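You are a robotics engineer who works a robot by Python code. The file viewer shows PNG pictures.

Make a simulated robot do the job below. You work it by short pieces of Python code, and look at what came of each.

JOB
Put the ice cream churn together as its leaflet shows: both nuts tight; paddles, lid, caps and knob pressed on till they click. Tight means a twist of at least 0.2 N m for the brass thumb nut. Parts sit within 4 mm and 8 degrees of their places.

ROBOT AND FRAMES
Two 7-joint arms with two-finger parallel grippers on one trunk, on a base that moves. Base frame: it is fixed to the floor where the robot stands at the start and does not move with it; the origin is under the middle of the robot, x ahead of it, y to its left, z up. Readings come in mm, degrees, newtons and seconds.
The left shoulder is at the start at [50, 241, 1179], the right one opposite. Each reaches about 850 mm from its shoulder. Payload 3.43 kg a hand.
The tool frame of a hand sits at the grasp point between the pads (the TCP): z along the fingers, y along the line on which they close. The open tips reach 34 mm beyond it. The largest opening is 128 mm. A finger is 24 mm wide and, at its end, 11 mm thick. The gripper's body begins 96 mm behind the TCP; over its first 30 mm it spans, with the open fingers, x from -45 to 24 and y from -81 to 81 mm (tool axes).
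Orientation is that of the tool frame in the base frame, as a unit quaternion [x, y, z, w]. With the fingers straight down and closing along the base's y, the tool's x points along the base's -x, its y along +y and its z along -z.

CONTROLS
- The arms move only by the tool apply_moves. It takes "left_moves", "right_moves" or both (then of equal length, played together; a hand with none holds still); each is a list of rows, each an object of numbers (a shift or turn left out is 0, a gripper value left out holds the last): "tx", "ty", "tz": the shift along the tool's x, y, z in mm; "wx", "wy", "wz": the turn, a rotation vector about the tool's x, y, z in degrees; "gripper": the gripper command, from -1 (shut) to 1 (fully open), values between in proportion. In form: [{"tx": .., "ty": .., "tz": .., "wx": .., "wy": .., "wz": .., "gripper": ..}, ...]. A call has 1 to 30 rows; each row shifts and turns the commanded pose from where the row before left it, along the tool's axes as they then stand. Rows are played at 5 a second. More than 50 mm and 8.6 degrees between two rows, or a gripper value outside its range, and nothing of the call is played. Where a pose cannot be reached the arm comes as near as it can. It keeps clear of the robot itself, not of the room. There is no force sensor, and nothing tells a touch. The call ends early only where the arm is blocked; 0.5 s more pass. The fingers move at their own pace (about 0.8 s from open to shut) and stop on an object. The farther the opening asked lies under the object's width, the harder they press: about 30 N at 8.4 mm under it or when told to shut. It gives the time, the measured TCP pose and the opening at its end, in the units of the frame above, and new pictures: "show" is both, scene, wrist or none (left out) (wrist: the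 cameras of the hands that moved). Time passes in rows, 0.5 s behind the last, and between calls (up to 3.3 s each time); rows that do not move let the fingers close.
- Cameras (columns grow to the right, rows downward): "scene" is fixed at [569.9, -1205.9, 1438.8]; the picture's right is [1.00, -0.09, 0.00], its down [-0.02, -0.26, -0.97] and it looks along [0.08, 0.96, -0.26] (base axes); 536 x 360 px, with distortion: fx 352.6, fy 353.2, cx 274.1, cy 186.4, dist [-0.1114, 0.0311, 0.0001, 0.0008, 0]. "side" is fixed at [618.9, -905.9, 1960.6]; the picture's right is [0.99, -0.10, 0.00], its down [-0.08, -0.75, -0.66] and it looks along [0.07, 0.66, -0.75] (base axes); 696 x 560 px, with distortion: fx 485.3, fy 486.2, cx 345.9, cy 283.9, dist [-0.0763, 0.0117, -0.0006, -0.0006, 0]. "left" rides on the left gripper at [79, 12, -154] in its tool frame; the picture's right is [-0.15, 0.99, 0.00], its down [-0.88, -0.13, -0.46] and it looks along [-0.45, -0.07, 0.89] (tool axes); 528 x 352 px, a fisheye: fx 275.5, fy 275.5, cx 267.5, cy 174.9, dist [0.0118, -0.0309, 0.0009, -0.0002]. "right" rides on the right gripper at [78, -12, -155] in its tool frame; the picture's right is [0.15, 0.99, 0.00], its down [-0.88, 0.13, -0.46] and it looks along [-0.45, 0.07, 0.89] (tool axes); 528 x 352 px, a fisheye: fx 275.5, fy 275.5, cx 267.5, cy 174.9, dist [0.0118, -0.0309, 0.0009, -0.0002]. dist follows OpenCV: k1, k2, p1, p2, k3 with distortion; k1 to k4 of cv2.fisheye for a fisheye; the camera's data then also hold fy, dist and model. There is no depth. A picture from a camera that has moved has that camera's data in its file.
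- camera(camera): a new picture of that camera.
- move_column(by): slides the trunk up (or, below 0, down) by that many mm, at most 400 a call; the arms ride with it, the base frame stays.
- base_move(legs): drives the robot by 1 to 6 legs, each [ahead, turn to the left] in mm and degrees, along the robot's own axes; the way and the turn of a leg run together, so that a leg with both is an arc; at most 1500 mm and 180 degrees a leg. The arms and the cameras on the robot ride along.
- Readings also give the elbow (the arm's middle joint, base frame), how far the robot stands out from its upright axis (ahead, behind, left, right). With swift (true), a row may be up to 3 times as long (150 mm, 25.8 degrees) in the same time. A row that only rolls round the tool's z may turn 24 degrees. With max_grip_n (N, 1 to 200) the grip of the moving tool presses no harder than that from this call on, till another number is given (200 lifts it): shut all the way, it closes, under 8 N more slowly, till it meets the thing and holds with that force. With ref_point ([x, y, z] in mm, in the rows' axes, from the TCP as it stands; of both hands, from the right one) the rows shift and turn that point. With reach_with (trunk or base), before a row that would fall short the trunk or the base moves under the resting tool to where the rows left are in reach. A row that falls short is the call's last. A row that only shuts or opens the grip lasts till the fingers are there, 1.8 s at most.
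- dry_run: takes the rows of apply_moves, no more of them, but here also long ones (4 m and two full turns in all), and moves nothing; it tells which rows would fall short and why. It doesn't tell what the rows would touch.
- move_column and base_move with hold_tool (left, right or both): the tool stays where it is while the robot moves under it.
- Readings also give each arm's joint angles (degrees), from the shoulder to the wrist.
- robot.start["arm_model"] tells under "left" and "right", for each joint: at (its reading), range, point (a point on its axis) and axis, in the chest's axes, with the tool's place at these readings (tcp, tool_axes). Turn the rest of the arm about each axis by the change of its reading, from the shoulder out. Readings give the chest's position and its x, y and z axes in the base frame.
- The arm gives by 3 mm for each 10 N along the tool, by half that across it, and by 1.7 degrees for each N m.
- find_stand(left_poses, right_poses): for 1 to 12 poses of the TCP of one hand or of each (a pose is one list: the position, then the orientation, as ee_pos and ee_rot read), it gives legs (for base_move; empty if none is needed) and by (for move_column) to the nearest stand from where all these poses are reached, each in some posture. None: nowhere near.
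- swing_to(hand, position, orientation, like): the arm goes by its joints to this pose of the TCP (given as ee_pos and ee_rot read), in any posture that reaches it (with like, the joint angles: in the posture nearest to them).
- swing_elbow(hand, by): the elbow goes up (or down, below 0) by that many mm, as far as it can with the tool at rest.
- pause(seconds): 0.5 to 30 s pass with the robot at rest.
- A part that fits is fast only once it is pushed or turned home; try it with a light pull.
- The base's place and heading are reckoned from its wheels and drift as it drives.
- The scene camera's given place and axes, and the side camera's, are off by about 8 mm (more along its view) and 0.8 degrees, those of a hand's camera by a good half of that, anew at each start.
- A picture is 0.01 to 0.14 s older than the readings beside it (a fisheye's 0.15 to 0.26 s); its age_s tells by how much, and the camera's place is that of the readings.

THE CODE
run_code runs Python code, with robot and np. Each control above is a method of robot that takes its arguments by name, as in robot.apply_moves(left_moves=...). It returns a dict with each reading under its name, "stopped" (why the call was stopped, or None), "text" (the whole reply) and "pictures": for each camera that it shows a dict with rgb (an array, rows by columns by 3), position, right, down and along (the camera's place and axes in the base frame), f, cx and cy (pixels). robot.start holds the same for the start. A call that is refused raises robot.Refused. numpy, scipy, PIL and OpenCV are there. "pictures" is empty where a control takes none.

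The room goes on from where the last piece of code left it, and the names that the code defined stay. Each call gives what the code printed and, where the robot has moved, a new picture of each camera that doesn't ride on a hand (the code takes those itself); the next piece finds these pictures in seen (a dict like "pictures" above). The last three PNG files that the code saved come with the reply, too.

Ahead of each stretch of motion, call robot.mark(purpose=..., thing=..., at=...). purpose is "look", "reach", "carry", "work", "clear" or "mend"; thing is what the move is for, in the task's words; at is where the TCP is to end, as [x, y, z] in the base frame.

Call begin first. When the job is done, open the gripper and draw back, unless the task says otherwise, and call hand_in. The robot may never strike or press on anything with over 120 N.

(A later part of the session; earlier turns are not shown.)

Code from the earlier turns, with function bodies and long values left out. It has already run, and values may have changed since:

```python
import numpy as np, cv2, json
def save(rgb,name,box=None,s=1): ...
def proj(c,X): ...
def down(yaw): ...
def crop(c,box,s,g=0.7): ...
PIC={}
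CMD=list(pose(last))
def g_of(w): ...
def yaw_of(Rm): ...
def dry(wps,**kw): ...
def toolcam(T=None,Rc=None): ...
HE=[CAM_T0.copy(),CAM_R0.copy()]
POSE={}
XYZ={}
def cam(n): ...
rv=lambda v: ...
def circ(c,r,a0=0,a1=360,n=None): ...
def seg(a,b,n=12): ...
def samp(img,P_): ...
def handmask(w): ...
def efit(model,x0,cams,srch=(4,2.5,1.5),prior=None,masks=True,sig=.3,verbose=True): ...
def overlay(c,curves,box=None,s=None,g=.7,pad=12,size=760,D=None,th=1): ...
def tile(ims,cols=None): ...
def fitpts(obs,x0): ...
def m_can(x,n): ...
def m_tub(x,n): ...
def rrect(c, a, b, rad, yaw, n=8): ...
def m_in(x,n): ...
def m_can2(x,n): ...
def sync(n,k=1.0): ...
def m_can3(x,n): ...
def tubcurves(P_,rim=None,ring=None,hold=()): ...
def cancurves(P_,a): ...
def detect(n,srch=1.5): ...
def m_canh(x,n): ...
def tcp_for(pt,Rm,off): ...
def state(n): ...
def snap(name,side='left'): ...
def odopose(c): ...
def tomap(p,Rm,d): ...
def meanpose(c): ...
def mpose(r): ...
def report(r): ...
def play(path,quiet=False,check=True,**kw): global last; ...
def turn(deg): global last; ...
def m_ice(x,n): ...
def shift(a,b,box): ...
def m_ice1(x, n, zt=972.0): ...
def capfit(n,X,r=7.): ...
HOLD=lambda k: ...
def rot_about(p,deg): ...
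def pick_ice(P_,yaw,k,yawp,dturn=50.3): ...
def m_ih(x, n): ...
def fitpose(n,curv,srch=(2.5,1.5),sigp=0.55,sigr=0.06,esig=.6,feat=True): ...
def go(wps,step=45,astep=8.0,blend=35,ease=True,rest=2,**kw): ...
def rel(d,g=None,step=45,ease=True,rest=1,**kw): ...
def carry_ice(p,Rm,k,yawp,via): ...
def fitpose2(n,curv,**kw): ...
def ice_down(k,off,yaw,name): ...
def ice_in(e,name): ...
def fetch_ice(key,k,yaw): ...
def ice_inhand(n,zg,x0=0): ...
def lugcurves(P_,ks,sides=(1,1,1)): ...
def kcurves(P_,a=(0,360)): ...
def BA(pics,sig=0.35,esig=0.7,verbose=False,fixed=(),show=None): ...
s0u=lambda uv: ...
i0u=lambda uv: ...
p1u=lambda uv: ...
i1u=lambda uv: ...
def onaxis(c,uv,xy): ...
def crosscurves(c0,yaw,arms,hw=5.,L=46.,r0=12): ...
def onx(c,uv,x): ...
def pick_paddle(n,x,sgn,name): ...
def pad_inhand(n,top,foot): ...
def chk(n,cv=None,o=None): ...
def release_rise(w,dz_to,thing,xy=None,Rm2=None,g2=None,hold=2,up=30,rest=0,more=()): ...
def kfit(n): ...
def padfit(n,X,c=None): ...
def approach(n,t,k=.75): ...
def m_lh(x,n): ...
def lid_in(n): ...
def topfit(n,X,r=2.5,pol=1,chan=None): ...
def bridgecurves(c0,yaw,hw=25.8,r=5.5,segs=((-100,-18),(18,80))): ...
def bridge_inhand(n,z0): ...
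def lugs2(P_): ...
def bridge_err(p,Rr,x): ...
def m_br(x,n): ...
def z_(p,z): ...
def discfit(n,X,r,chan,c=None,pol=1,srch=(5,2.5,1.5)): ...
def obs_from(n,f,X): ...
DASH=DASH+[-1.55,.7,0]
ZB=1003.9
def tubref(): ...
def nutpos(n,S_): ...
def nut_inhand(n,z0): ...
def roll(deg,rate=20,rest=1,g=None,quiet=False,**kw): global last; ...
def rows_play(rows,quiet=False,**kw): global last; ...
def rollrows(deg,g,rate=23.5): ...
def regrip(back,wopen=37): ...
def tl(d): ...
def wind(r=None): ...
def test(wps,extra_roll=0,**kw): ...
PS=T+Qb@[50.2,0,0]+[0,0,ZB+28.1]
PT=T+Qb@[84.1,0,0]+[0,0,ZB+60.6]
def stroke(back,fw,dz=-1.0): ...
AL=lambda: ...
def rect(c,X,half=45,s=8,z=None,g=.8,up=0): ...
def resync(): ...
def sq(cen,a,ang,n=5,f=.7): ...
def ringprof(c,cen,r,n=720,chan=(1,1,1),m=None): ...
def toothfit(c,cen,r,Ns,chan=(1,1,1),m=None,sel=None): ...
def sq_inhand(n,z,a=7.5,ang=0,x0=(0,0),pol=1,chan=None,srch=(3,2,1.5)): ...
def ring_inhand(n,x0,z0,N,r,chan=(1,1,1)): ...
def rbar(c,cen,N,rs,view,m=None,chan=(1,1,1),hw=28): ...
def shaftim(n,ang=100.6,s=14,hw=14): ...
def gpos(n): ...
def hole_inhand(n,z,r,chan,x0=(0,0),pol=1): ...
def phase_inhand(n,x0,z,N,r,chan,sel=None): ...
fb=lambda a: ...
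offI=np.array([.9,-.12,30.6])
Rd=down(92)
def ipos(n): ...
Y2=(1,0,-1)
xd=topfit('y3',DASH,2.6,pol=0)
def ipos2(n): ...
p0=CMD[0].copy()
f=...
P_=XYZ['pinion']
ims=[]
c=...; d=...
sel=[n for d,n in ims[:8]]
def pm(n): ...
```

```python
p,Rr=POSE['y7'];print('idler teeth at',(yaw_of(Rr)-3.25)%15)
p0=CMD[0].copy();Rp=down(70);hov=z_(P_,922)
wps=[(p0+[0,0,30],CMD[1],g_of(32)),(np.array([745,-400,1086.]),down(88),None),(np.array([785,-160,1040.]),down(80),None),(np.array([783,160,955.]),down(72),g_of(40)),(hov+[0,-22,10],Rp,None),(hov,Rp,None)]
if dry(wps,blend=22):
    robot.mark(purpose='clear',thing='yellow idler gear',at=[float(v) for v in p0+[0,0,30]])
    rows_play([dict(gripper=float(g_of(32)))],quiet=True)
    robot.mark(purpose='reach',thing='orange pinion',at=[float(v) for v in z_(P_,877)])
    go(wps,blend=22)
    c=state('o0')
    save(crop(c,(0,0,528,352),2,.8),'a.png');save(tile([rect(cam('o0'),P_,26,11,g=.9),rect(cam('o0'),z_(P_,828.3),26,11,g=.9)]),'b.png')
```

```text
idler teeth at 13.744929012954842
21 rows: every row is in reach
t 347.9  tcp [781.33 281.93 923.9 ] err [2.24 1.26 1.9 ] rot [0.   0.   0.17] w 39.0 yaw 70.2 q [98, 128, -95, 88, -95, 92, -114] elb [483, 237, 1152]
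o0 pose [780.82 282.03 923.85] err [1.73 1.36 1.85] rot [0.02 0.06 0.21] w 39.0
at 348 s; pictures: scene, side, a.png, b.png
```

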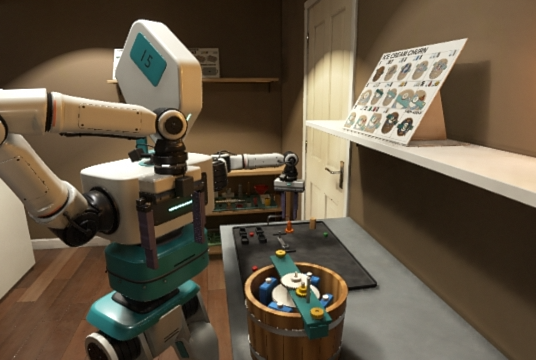

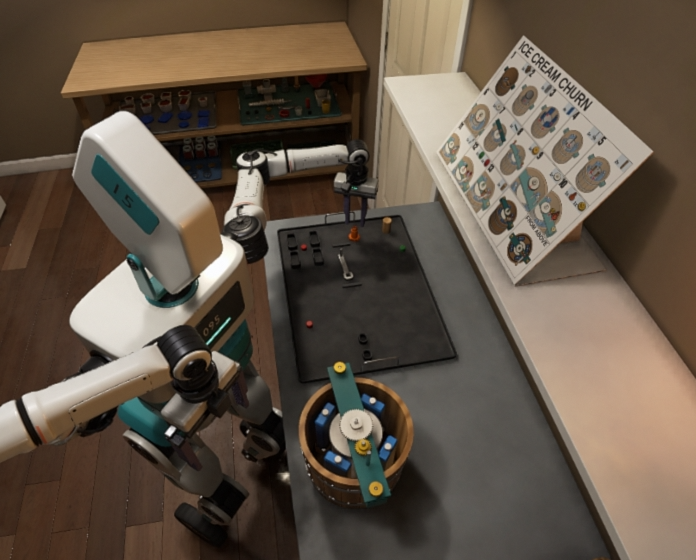

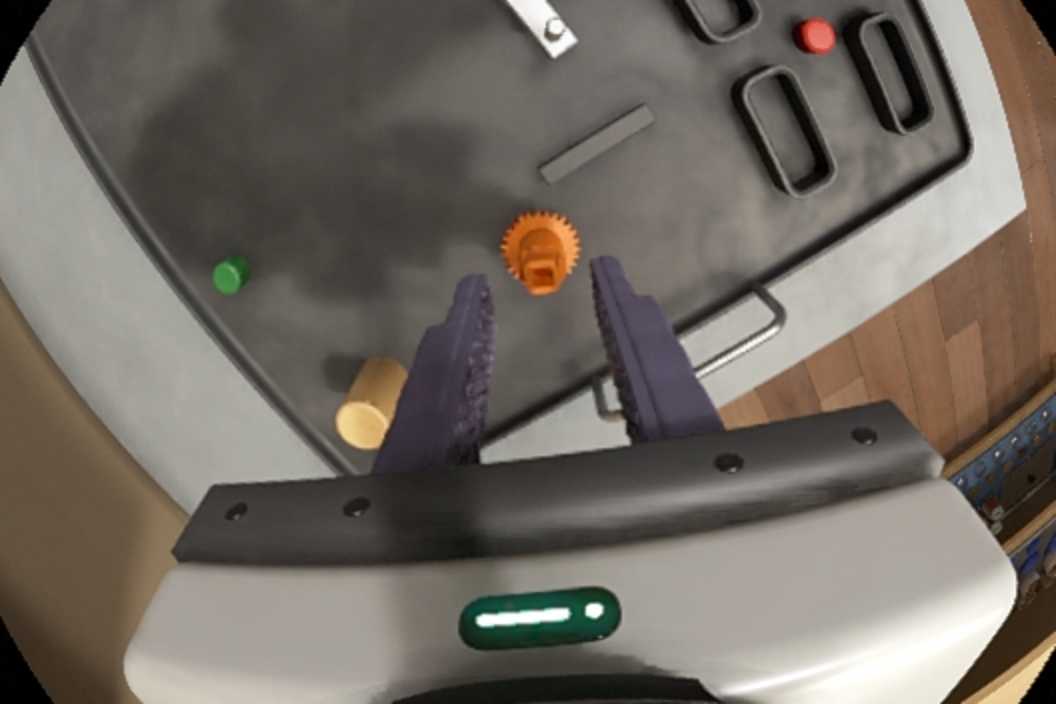

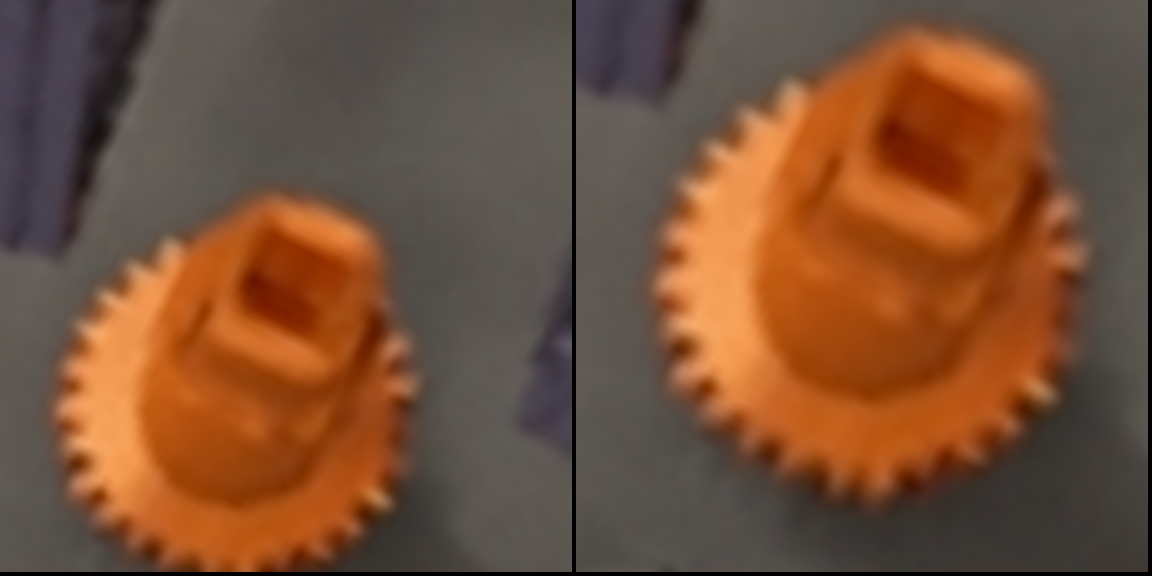

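```python
OC=(1,1,0)
x=efit(lambda x,n_:[(S,dict(pol=-1,chan=OC)) for S in sq((x[0],x[1],P_[2]),x[2],x[3])],[P_[0]+.7,P_[1]+.3,8,70],{'o0':cam('o0')},srch=(2.5,2,1.5))
im=overlay(cam('o0'),sq((x[0],x[1],P_[2]),x[2],x[3],f=1)+sq((x[0],x[1],P_[2]),15,x[3],f=1),pad=10,size=500,g=.9,D=efit.D['o0'])
c=cam('o0');res=[]
for dx in np.arange(-1,1.1,.5):
  for dy in np.arange(-1.5,1.6,.5):
    for r in(17.5,18,18.5):
        o=toothfit(c,(x[0]+dx,x[1]+dy,828.3),r,range(25,30),chan=(1,.5,0),sel=lambda a:abs((a-250+180)%360-180)<115)[0];res.append((round(o[0],1),o[1],round(o[2],2),dx,dy,r))
print(sorted(res)[::-1][:4])
Pc=np.array([x[0],x[1],P_[2]])
t=approach('o0',z_(Pc,877.5),k=.75)
go([(t+[0,0,8],Rp,g_of(36)),(t,Rp)],step=16,blend=0)
c=state('o1');p,Rr=meanpose(c);e=Rr.T@(Pc-p);print('expected',e)
h,im2=sq_inhand('o1',e[2],a=8,x0=e[:2],chan=OC);save(tile([im,im2]),'a.png')
```

```text
fit [779.32 280.94   8.31  64.71] +- [0.15 0.11 0.16 2.34] n 20 med px 0.13
[(np.float64(19.3), 28, np.float64(2.28), np.float64(1.0), np.float64(1.0), 18.5), (np.float64(19.2), 27, np.float64(-6.28), np.float64(0.5), np.float64(0.5), 18), (np.float64(18.8), 27, np.float64(6.52), np.float64(0.5), np.float64(0.0), 18), (np.float64(18.7), 26, np.float64(-2.16), np.float64(0.0), np.float64(-0.5), 17.5)]
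t 349.4  tcp [778.03 281.65 876.8 ] err [0.01 1.73 0.69] rot [ 0.1  -0.35  0.33] w 36.7 yaw 70.3 q [101, 128, -104, 88, -97, 85, -114] elb [479, 238, 1143]
o1 pose [777.72 281.3  877.06] err [-0.3   1.38  0.95] rot [ 0.09 -0.27  0.32] w 36.7
expected [-0.17 -1.6   6.8 ]
fit [ 1.   -1.6   8.69 -1.1 ] +- [0.14 0.07 0.15 1.68] n 16 med px 0.06
at 349 s; pictures: scene, side, a.png
```

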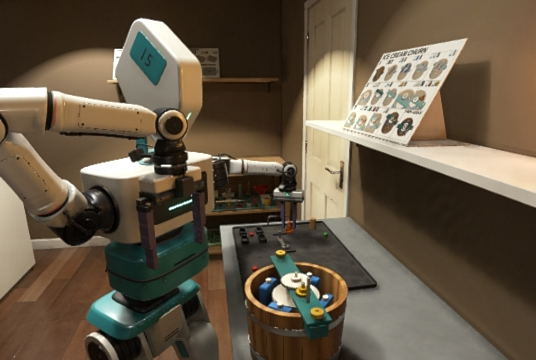

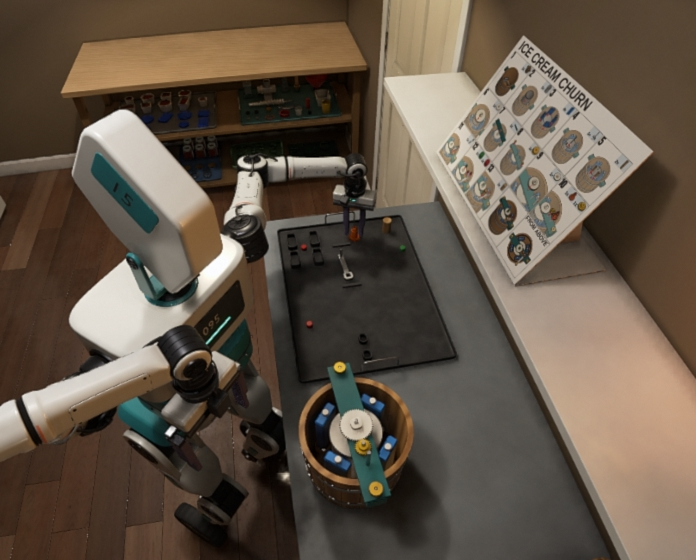

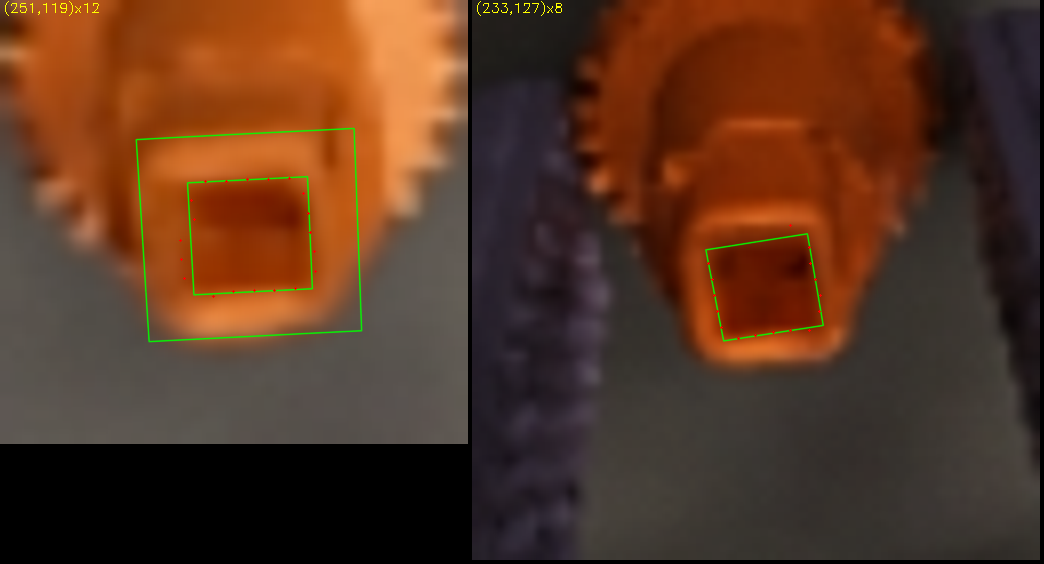

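```python
gP=float(g_of(13))
rows_play([dict(tx=0.,ty=-1.2,tz=0.,gripper=float(g_of(28))),dict(gripper=gP)])
c=state('o2');p,Rr=meanpose(c);zt=p[2]-P_[2];print(zt)
tc=toolcam(*HE);tc['rgb']=PIC['o2']['rgb']
save(tile([rect(tc,(0,0,zt),16,16,g=.6),rect(tc,(0,0,zt+42),24,11,g=.6)]),'a.png')
save(crop(c,(230,100,312,190),10,.6),'b.png')
```

```text
t 350.3  tcp [779.33 281.04 877.  ] err [0.18 1.53 0.89] rot [ 0.1  -0.35  0.33] w 21.0 yaw 70.3 q [101, 128, -104, 88, -97, 85, -114] elb [481, 236, 1140]
o2 pose [778.49 279.93 877.15] err [-0.66  0.42  1.03] rot [ 0.05 -0.32  0.31] w 21.0
6.8780667660875
at 350 s; pictures: scene, side, a.png, b.png
```

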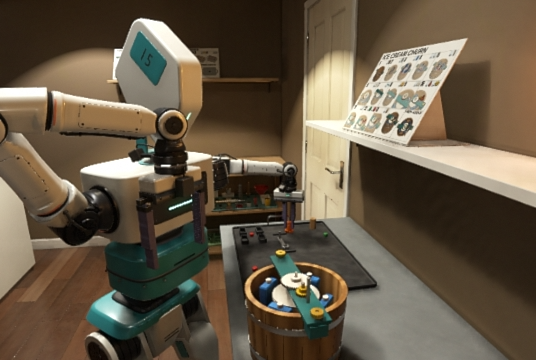

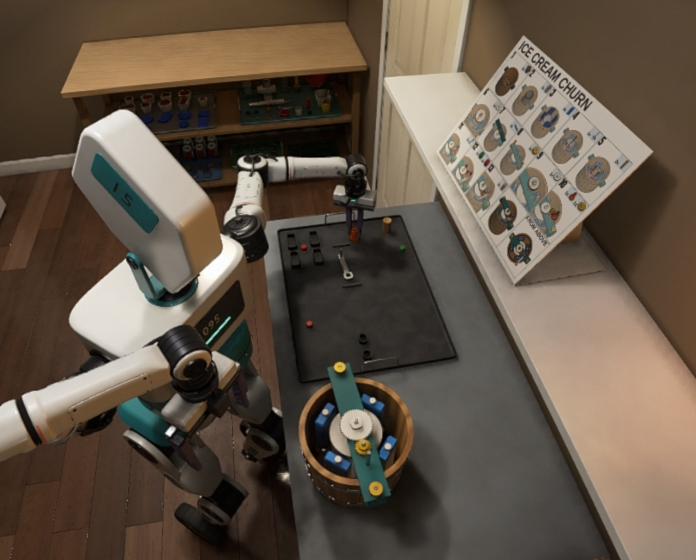

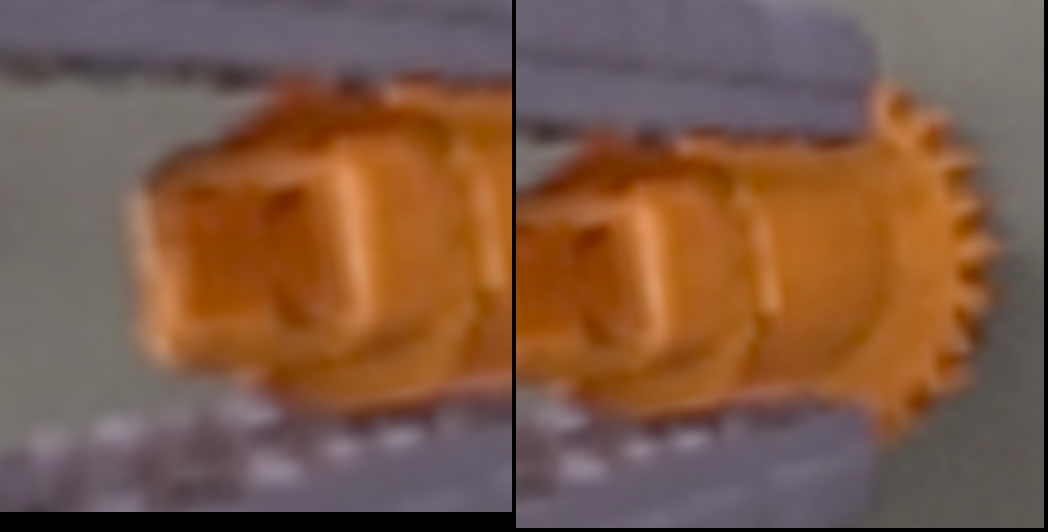

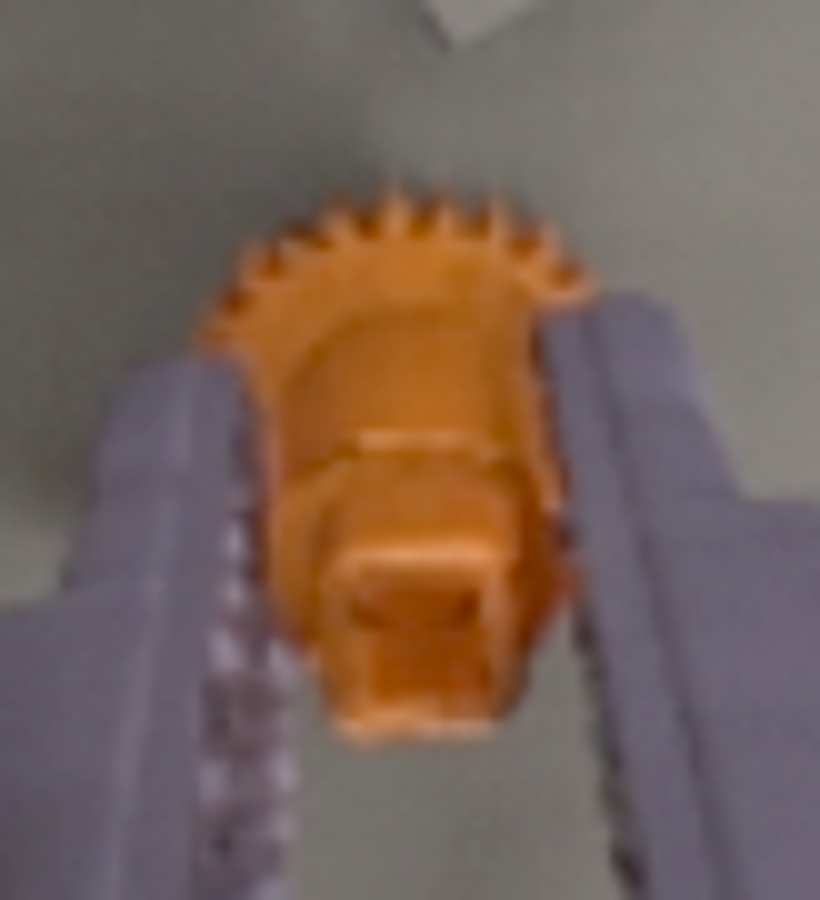

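```python
fr=lambda a:abs((a+180)%360-180)<50
for N in(26,27,28): print(N,phase_inhand('o2',(-.45,-.1),zt+42,N,17.3,(1,.6,0),fr))
x=efit(lambda x,n_:[(S,dict(pol=0)) for k,S in enumerate(sq((x[0],x[1],zt),x[2],x[3],n=7,f=.6)) if k in(2,)]+[(S,dict(pol=0,mode='ridge',chan=(0,1,0))) for k,S in enumerate(sq((x[0],x[1],zt),x[4],x[3],n=7,f=.6)) if k in(0,2)],[-.4,-.1,14.5,6,12.8],{'o2':tc},srch=(2,1.5),masks=False,prior=[2,.2,1,10,1])
offP=np.array([-.45,-.1,zt])
yd=-73.3;Rd=down(yd);tp=tcp_for(z_(PT,PT[2]+48+8),Rd,offP);print(tp)
p0=CMD[0].copy()
wps=[(p0+[0,0,30],CMD[1]),(np.array([782,150,960.]),down(66)),(np.array([780,-160,1060.]),down(25)),(np.array([735,-400,1125.]),down(-35)),(tp+[4,28,6],down(yd+4)),(tp,Rd)]
print(dry(wps,blend=22))
```

```text
26 [(np.float64(16.7), np.float64(4.23), np.float64(2.0)), (np.float64(16.4), np.float64(4.28), np.float64(1.5)), (np.float64(15.7), np.float64(4.35), np.float64(1.0))]
27 [(np.float64(14.6), np.float64(4.27), np.float64(1.0)), (np.float64(14.3), np.float64(4.33), np.float64(0.5)), (np.float64(14.3), np.float64(4.23), np.float64(1.5))]
28 [(np.float64(11.7), np.float64(4.27), np.float64(0.0)), (np.float64(11.5), np.float64(4.23), np.float64(0.5)), (np.float64(11.3), np.float64(4.33), np.float64(-0.5))]
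fit [-0.12 -0.1  14.45  8.72 12.89] +- [0.08 0.2  0.29 1.39 0.15] n 24 med px 0.08
[ 705.62 -557.08 1127.38]
26 rows: every row is in reach
True
at 350 s; pictures: scene, side
```

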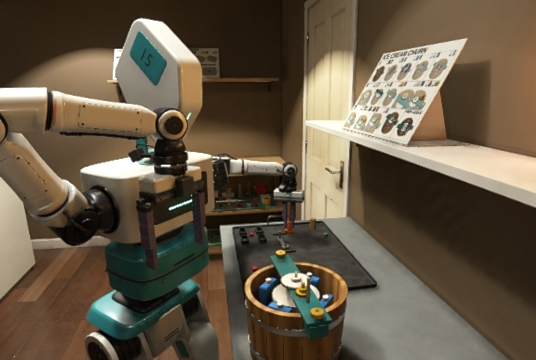

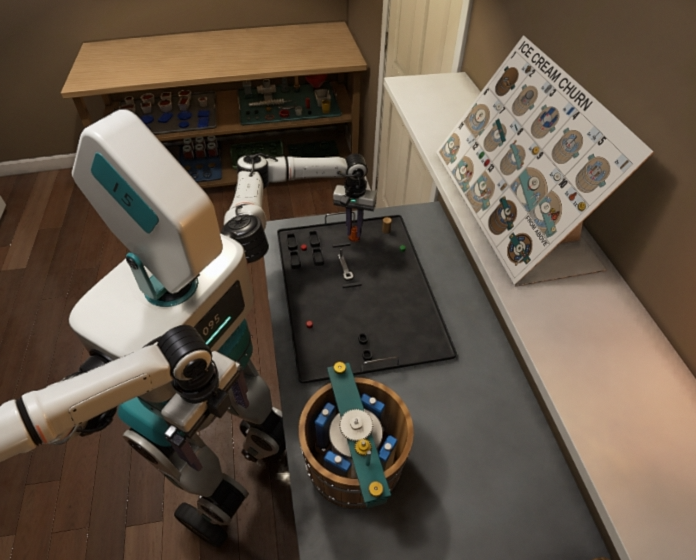

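```python
yd=-74;Rd=down(yd);offP=np.array([-.3,-.1,zt]);PT2=np.array([705.75,-557.4,PT[2]]);tp=tcp_for(z_(PT2,PT[2]+48+9),Rd,offP)
robot.mark(purpose='carry',thing='orange pinion',at=[float(v) for v in tcp_for(z_(PT2,ZB+48),Rd,offP)])
wps=[(p0+[0,0,30],CMD[1]),(np.array([782,150,960.]),down(66)),(np.array([780,-160,1060.]),down(25)),(np.array([735,-400,1127.]),down(-35)),(tp+[4,28,6],down(yd+4)),(tp,Rd)]
go(wps,blend=22,rest=2)
def ppos(n):
    c=state(n);p,Rr=fitpose2(n,tubref());f=p+Rr@(offP+[0,0,48])-PT2;print('   bottom - pin top',f,'bottom - bridge %.1f'%(PT2[2]+f[2]-ZB),'true-cmd',p-CMD[0],'yaw %.1f'%yaw_of(Rr),'tilt',np.degrees(Rr[:2,2]));return f
f=ppos('o3')
c=cam('o3');print('short pin',topfit('o3',PS,3.3),PS);print('shaft',topfit('o3',DASH,2.6),DASH)
save(overlay(c,[X for X,o in tubref()]+[circ(DASH,2.7),circ(PS,3.3),circ(PT,3.3)],box=(130,0,410,260),s=4),'a.png')
save(tile([crop(PIC[n],(235,105,308,185),7,.7) for n in('o2','o3')]),'b.png')
```

```text
t 356.0  tcp [ 707.81 -557.1  1128.6 ] err [ 2.05 -0.02  0.22] rot [-0.12 -0.34  0.13] w 21.0 yaw -73.9 q [110, -3, -86, 52, -76, 104, -162] elb [692, -265, 1286]
o3 pose [ 706.52 -557.26 1128.78] err [ 0.75 -0.18  0.4 ] rot [-0.07 -0.36  0.09] w 21.0
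o3 pose fix [-0.32 -0.47  0.21  0.01 -0.04 -0.08] n 117 med px 0.12
   bottom - pin top [ 0.82 -0.7   9.61] bottom - bridge 70.2 true-cmd [ 0.43 -0.64  0.61] yaw -74.0 tilt [ 0.41 -0.06]
short pin [ 700.39 -523.29    3.04] [ 700.42 -524.04 1032.  ]
shaft [ 692.09 -474.5     2.16] [ 693.35 -474.2  1031.5 ]
at 356 s; pictures: scene, side, a.png, b.png
```

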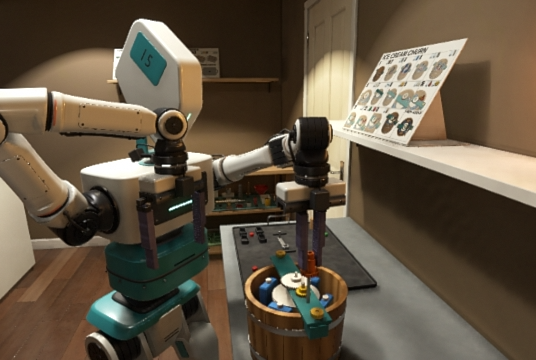

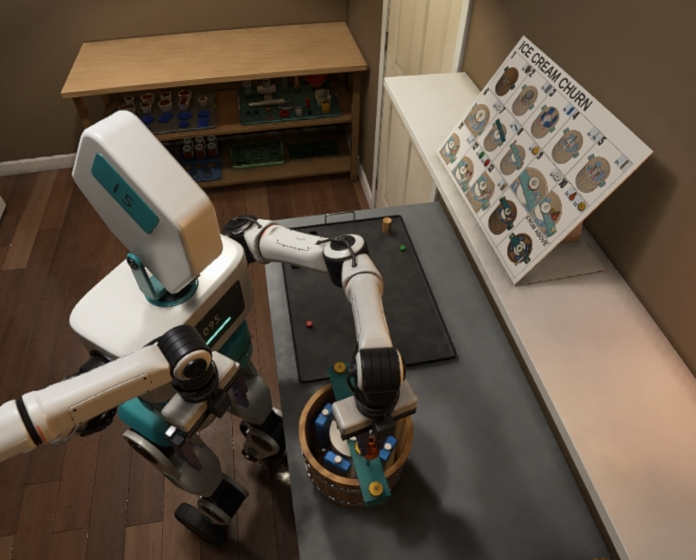

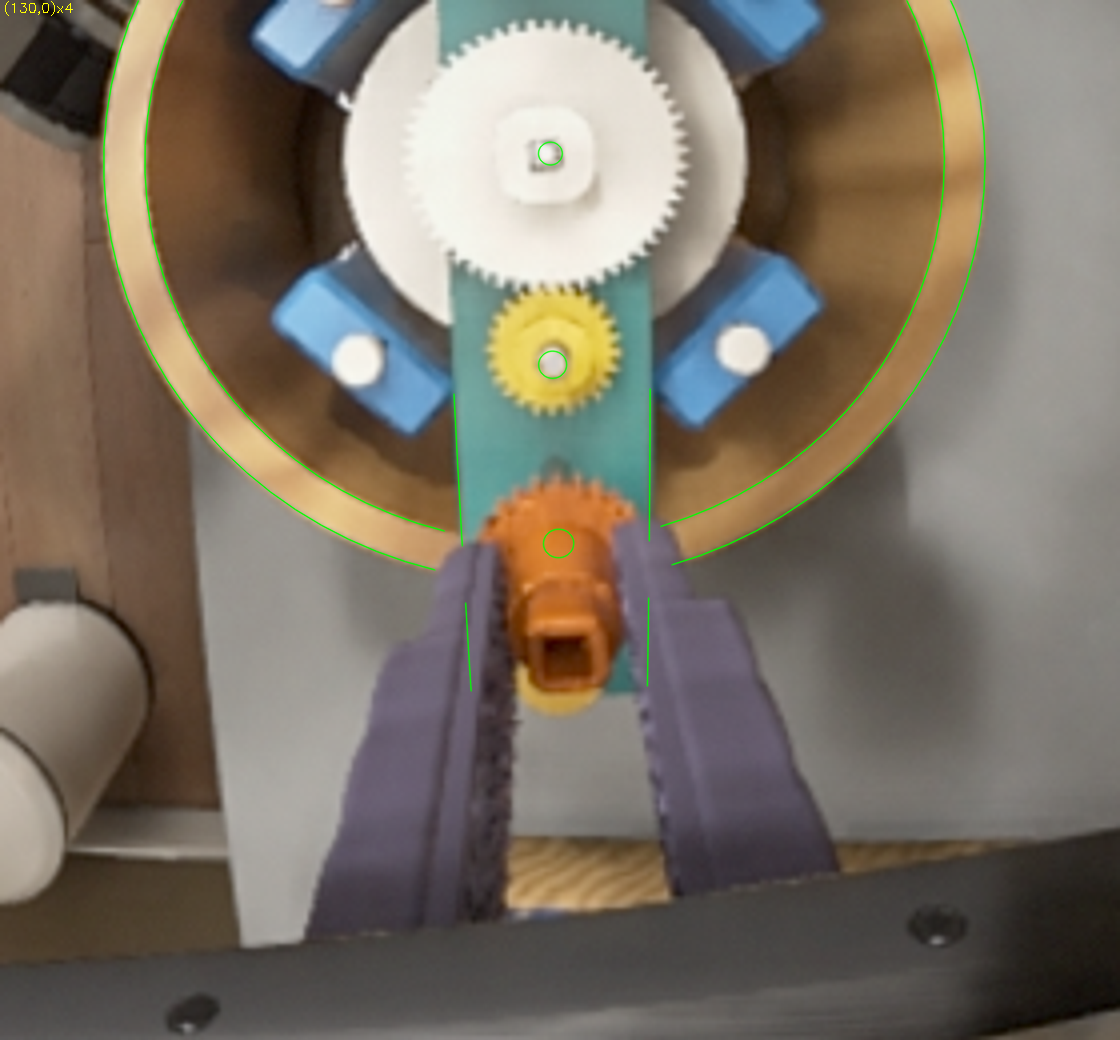

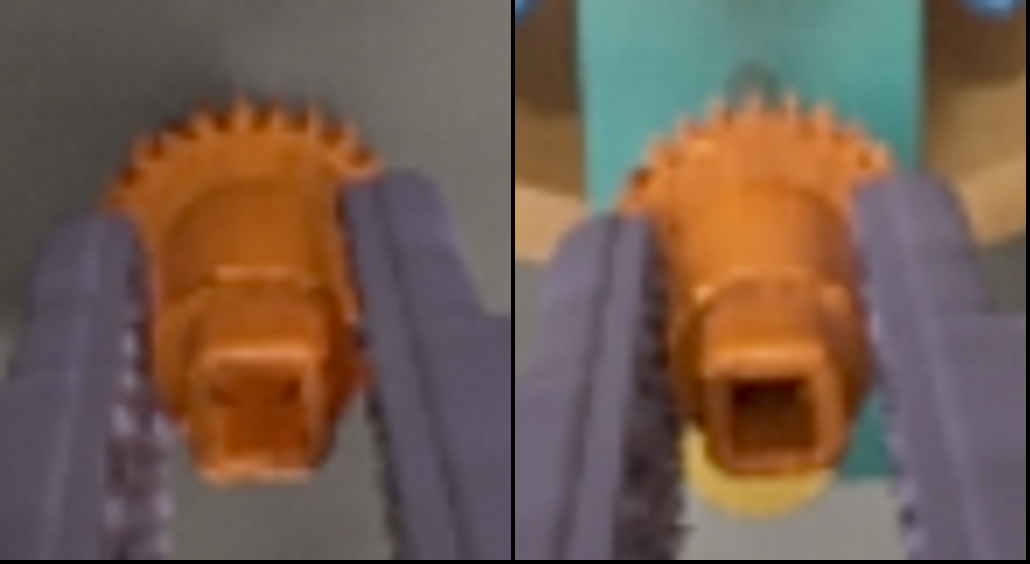

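```python
c=cam('o3');res=[]
for dx in np.arange(-1,1.1,.25):
  for dy in np.arange(-1,1.6,.25):
    o=toothfit(c,(700.4+dx,-523.8+dy,1010),16,[24],chan=(1,0,-1),sel=lambda a:abs((a-279+180)%360-180)<130)[0];res.append((round(o[0],1),round(o[2]%15,2),dx,dy))
print(sorted(res)[::-1][:3])
rel([-.65,.8,-6.3],step=4,rest=2)
f=ppos('o4');c=cam('o4');s_=topfit('o4',PS,3.3);print('short pin',s_[:2]-PS[:2])
```

```text
[(np.float64(4.1), np.float64(5.79), np.float64(0.5), np.float64(0.0)), (np.float64(4.1), np.float64(5.5), np.float64(0.75), np.float64(0.0)), (np.float64(4.0), np.float64(5.9), np.float64(0.5), np.float64(-0.25))]
t 357.3  tcp [ 706.71 -557.3  1120.5 ] err [ 1.6  -1.01 -1.58] rot [-0.12 -0.34  0.13] w 21.0 yaw -73.9 q [109, -2, -87, 53, -76, 103, -161] elb [698, -264, 1280]
o4 pose [ 705.54 -557.22 1121.16] err [ 0.43 -0.93 -0.92] rot [-0.08 -0.34  0.11] w 21.0
o4 pose fix [-0.06 -0.    0.29  0.01 -0.02 -0.02] n 114 med px 0.10
   bottom - pin top [ 0.07 -0.2   2.08] bottom - bridge 62.7 true-cmd [ 0.37 -0.93 -0.62] yaw -73.9 tilt [ 0.36 -0.07]
short pin [0.02 0.66]
at 357 s; pictures: scene, side
```

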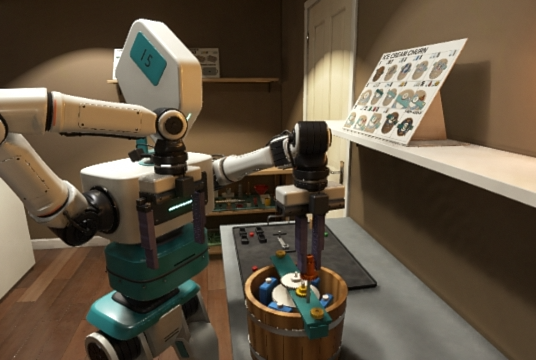

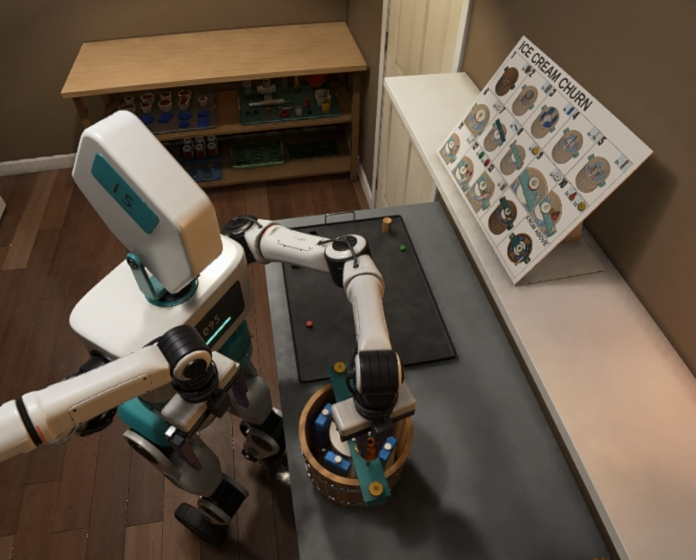

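```python
p0=CMD[0].copy()
go([(p0+[0,.35,-1.2],Rd),(p0+[0,.35,-8.5],Rd)],step=2.6,blend=0,rest=2)
f=ppos('o5');c=cam('o5')
for r in(15,15.5,16,16.5,17):
    print(r,toothfit(c,(700.5,-523.6,1010),r,[24],chan=(1,1,0),sel=lambda a:abs((a-279+180)%360-180)<120)[0])
im=rect(c,(700.5,-523.6,1010),24,14,g=1.0)
for k in range(24):
    a=np.radians(13.74+15*k);cv2.circle(im,(int(336+14*18.3*np.cos(a)),int(336-14*18.3*np.sin(a))),3,(255,0,0),-1)
save(im,'a.png')
```

```text
t 358.8  tcp [ 706.23 -554.69 1114.2 ] err [1.11 1.24 0.62] rot [-0.35 -0.46  0.22] w 21.0 yaw -73.8 q [109, -1, -87, 55, -76, 102, -161] elb [701, -257, 1279]
o5 pose [ 706.1  -554.96 1113.78] err [0.98 0.97 0.2 ] rot [-0.29 -0.4   0.18] w 21.0
o5 pose fix [-0.54 -1.65 -0.29  0.   -0.02 -0.04] n 111 med px 0.11
   bottom - pin top [ 0.2   0.2  -5.89] bottom - bridge 54.7 true-cmd [ 0.44 -0.68 -0.09] yaw -73.9 tilt [ 0.42 -0.29]
15 (np.float64(14.069418222813347), 24, np.float64(6.812212706554727))
15.5 (np.float64(20.469182701836758), 24, np.float64(6.567417133659805))
16 (np.float64(25.574554765538867), 24, np.float64(6.3558707013807165))
16.5 (np.float64(27.043162369982074), 24, np.float64(6.138535070449656))
17 (np.float64(23.99115231777257), 24, np.float64(5.944223858240299))
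at 359 s; pictures: scene, side, a.png
```

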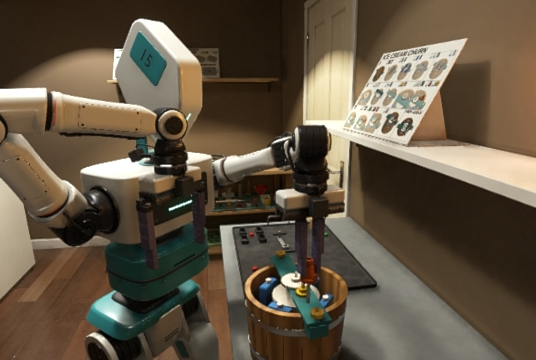

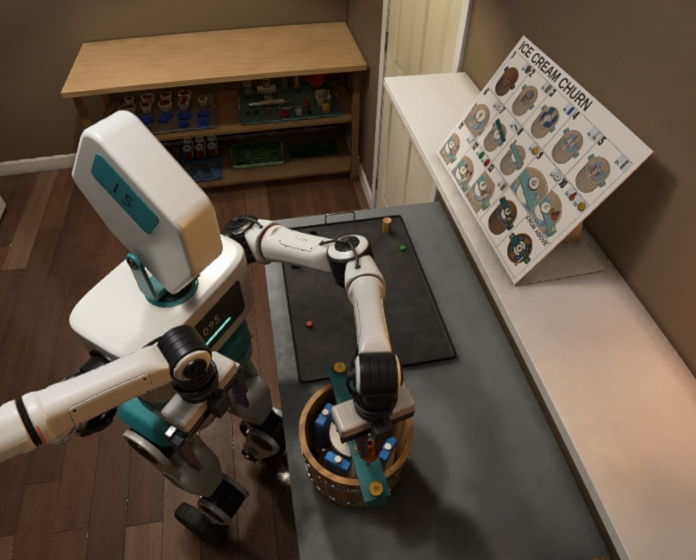

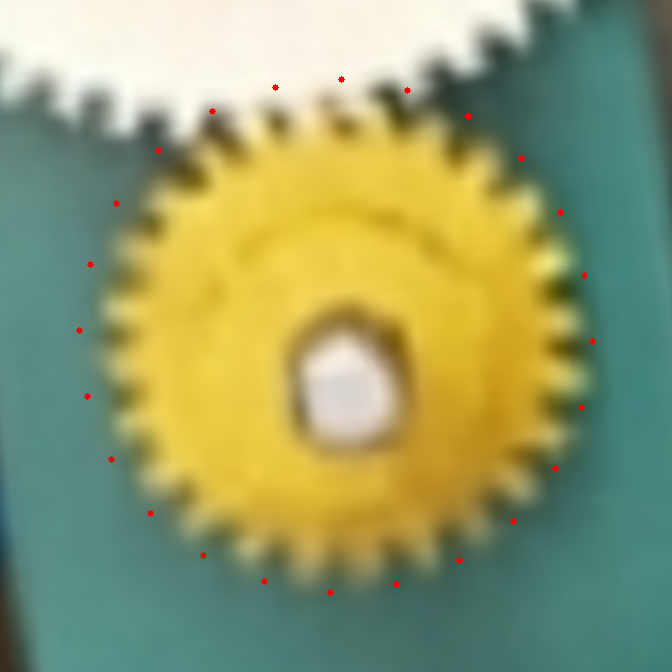

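```python
M=np.array([698.0,-508,1010.])
def meshim(n):
    return rect(cam(n),M,16,16,g=1.3,up=9)
save(tile([meshim(n) for n in('y7','o3','o5')]),'a.png')
c=cam('o5');res=[]
for dx in np.arange(-1.5,1.6,.25):
  for dy in np.arange(-1.5,1.6,.25):
    o=toothfit(c,(692.7+dx,-474.3+dy,1010.3),34.2,[51],sel=lambda a:abs((a-279+180)%360-180)>20)[0];res.append((round(o[0],1),round(o[2],2),dx,dy))
print(sorted(res)[::-1][:3]);res=[]
for dx in np.arange(-1.5,1.6,.25):
  for dy in np.arange(-1.5,1.6,.25):
    o=toothfit(c,(700.5+dx,-523.6+dy,1010),16.3,[24],chan=(1,1,0),sel=lambda a:abs((a-99+180)%360-180)>30)[0];res.append((round(o[0],1),round(o[2],2),dx,dy))
print(sorted(res)[::-1][:3])
save(crop(c,(225,0,320,130),8,1.2),'b.png')
save(crop(seen['scene'],(275,245,335,325),12,.8),'c.png')
```

```text
[(np.float64(71.6), np.float64(-2.79), np.float64(-0.25), np.float64(-0.25)), (np.float64(70.8), np.float64(-2.87), np.float64(-0.5), np.float64(-0.25)), (np.float64(70.1), np.float64(-2.68), np.float64(-0.25), np.float64(-0.5))]
[(np.float64(38.2), np.float64(6.08), np.float64(0.5), np.float64(-0.5)), (np.float64(37.7), np.float64(6.17), np.float64(0.25), np.float64(-0.5)), (np.float64(37.0), np.float64(6.02), np.float64(0.5), np.float64(-0.25))]
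at 359 s; pictures: a.png, b.png, c.png
```

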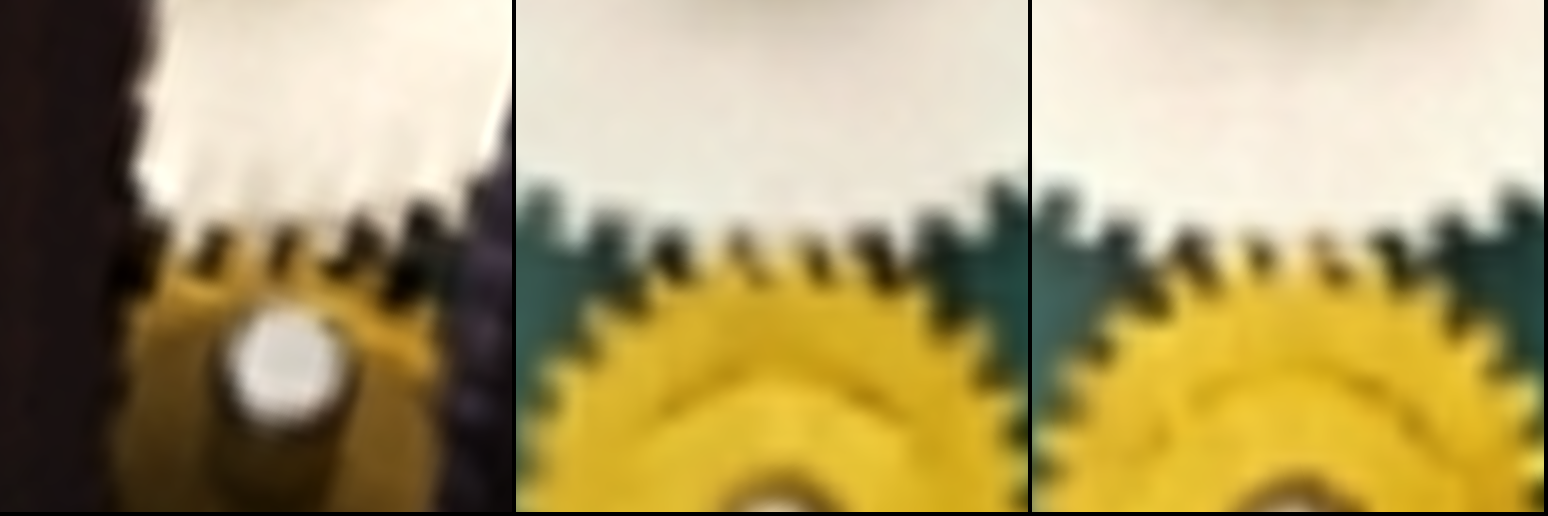

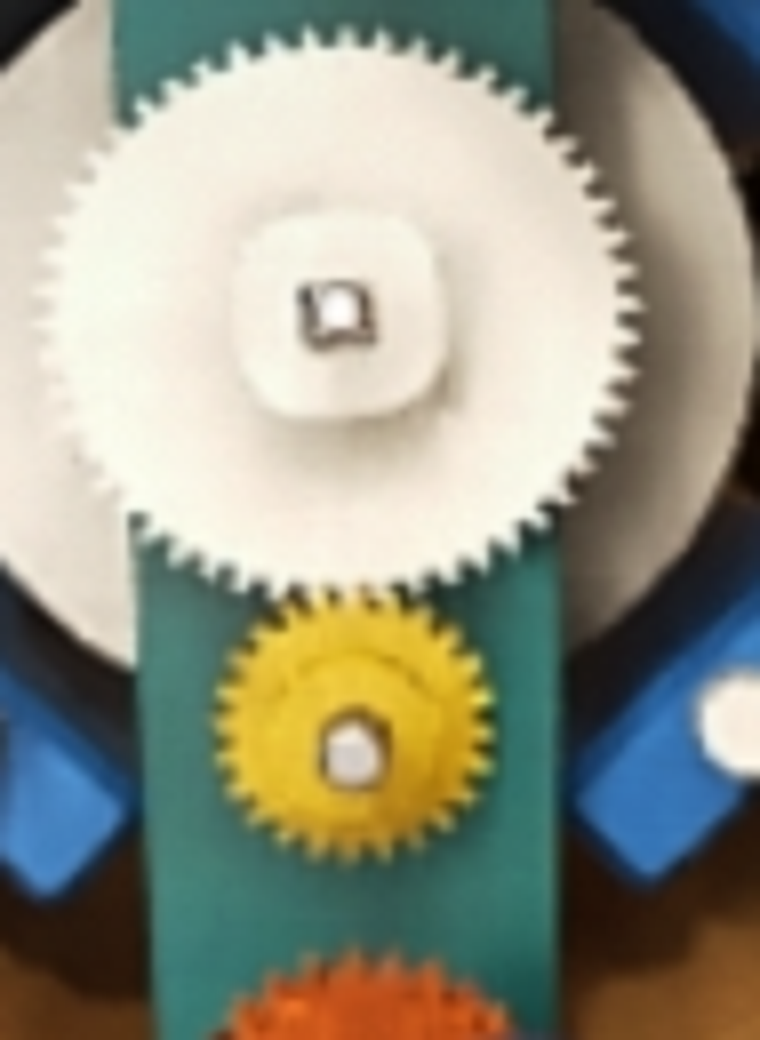

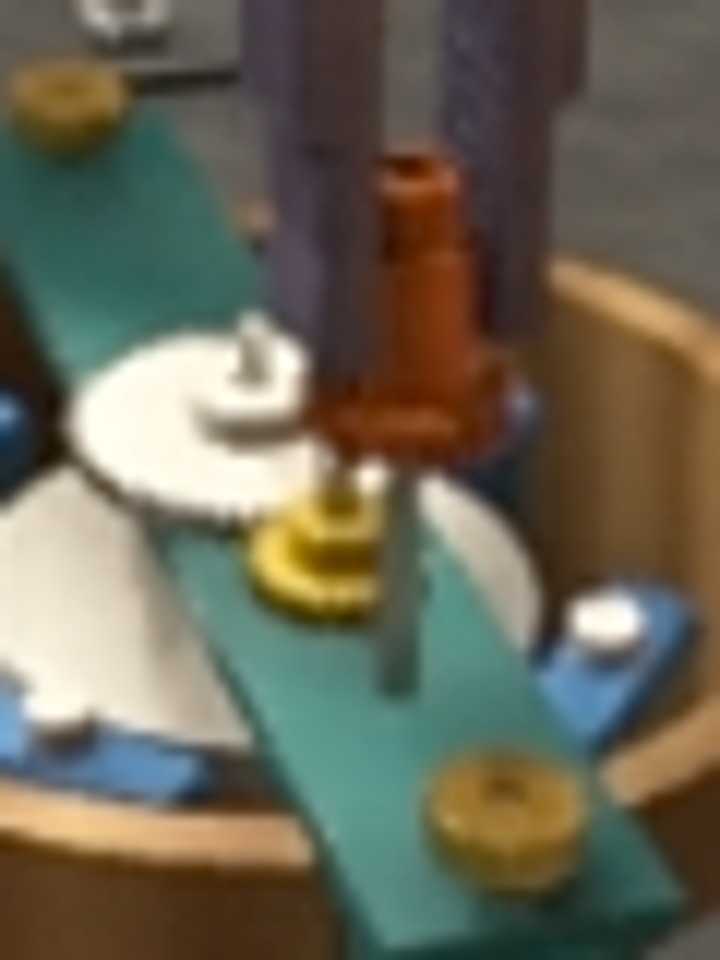

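```python
Rd2=down(-67.4)
p0=CMD[0].copy()
go([(p0+[0,0,-47.3],Rd2)],step=9,rest=2)
f=ppos('o6');c=cam('o6')
res=[]
for dx in np.arange(-1.5,1.6,.25):
  for dy in np.arange(-1.5,1.6,.25):
    o=toothfit(c,(700.5+dx,-523.6+dy,1010),16.3,[24],chan=(1,1,0),sel=lambda a:(abs((a-99+180)%360-180)>30)&(abs((a-279+180)%360-180)>45))[0];res.append((round(o[0],1),round(o[2],2),dx,dy))
print(sorted(res)[::-1][:3])
save(crop(c,(230,70,315,170),9,.9),'a.png')
```

```text
t 360.7  tcp [ 705.22 -555.49 1065.8 ] err [ 0.11  0.44 -0.48] rot [ 0.03 -0.16 -0.05] w 20.9 yaw -67.5 q [104, 0, -89, 60, -78, 98, -152] elb [716, -258, 1256]
o6 pose [ 705.67 -556.27 1066.6 ] err [ 0.55 -0.34  0.33] rot [ 0.07 -0.12 -0.03] w 20.9
o6 pose fix [ 0.06 -0.67 -0.01  0.   -0.01 -0.02] n 101 med px 0.09
   bottom - pin top [  0.12   0.21 -52.78] bottom - bridge 7.8 true-cmd [ 0.61 -1.01  0.32] yaw -67.4 tilt [0.13 0.07]
[(np.float64(45.0), np.float64(5.64), np.float64(0.5), np.float64(-0.5)), (np.float64(44.8), np.float64(5.46), np.float64(0.25), np.float64(-0.5)), (np.float64(43.3), np.float64(5.48), np.float64(0.5), np.float64(-0.25))]
at 361 s; pictures: scene, side, a.png
```

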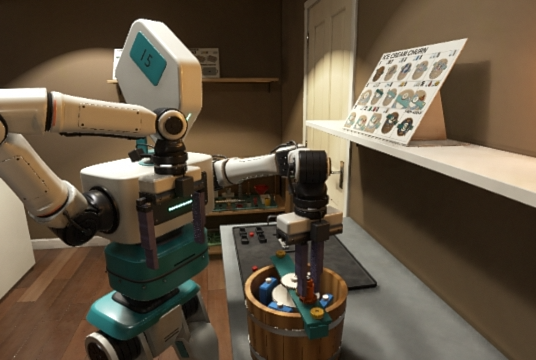

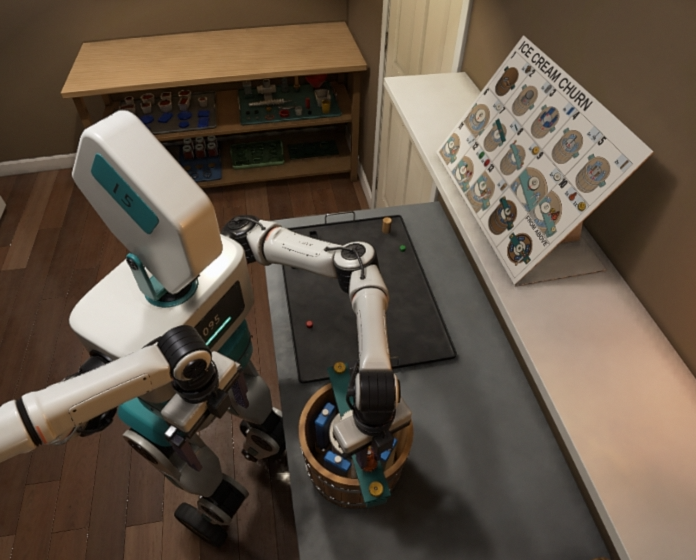

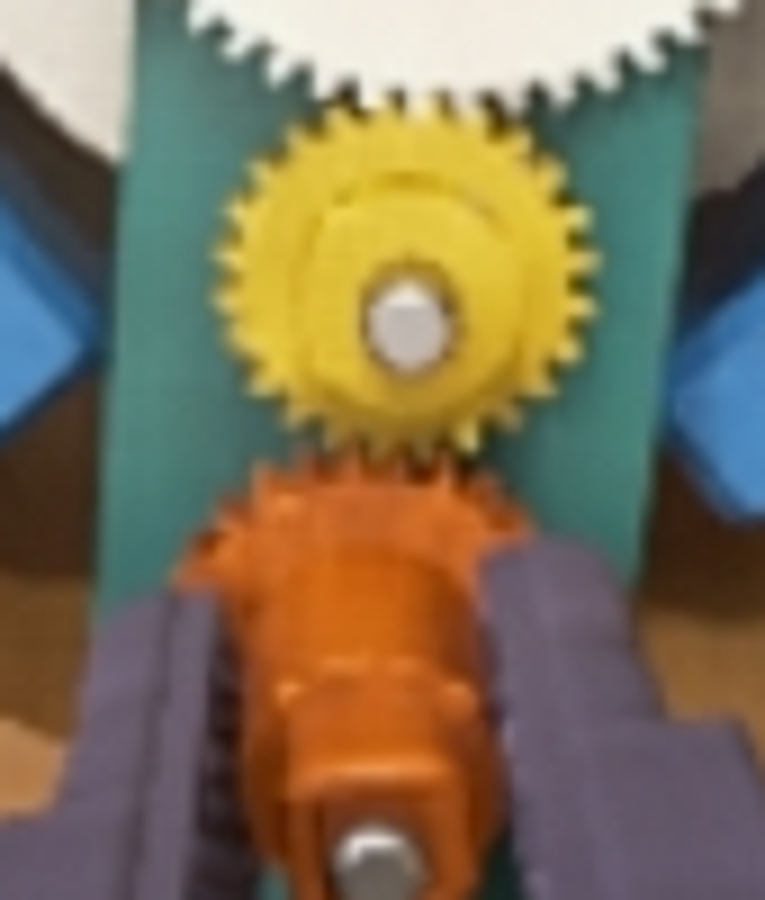

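```python
rel([0,0,-4.6],step=2.4,rest=2)
f=ppos('o7')
if (POSE['o7'][0]-CMD[0])[2]<1.3:
    p0=CMD[0].copy()
    go([(p0+[0,0,-2.4],down(-73.6)),(p0+[0,0,-4.4],down(-73.6))],step=2.4,astep=3.5,blend=0,rest=2)
    f=ppos('o8')
n='o8' if 'o8' in PIC else 'o7';c=cam(n)
print('idler',toothfit(c,(701,-524.1,1010),16.3,[24],chan=(1,1,0),sel=lambda a:(abs((a-99+180)%360-180)>30)&(abs((a-279+180)%360-180)>45)))
print('gear',toothfit(c,(692.45,-474.55,1010.3),34.2,[51],sel=lambda a:abs((a-279+180)%360-180)>20))
save(crop(c,(230,60,315,180),8,.9),'a.png')
```

```text
t 362.0  tcp [ 706.52 -556.5  1061.2 ] err [ 1.4  -0.56 -0.48] rot [ 0.16  0.03 -0.05] w 20.9 yaw -67.5 q [104, 0, -89, 60, -78, 98, -152] elb [713, -257, 1252]
o7 pose [ 706.04 -555.92 1061.57] err [ 0.93  0.01 -0.11] rot [ 0.16  0.01 -0.03] w 20.9
o7 pose fix [-0.11 -1.07  0.14  0.   -0.02 -0.02] n 100 med px 0.10
   bottom - pin top [  0.21   0.26 -57.67] bottom - bridge 2.9 true-cmd [ 0.82 -1.05  0.03] yaw -67.5 tilt [0.01 0.17]
t 363.5  tcp [ 705.93 -555.09 1059.1 ] err [0.81 0.84 1.82] rot [-0.16 -0.02  0.3 ] w 20.9 yaw -73.3 q [103, 1, -89, 61, -79, 97, -158] elb [714, -256, 1251]
o8 pose [ 705.98 -555.46 1059.42] err [0.87 0.47 2.14] rot [-0.14 -0.06  0.28] w 20.9
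o8 pose fix [-0.04 -1.29 -0.12  0.   -0.04 -0.04] n 97 med px 0.10
   bottom - pin top [  0.27   0.2  -60.08] bottom - bridge 0.5 true-cmd [ 0.83 -0.82  2.02] yaw -73.4 tilt [ 0.09 -0.14]
idler [(np.float64(48.959377119479925), 24, np.float64(5.540098006911752))]
gear [(np.float64(67.84552620320996), 51, np.float64(-2.803123262820054))]
at 364 s; pictures: scene, side, a.png
```

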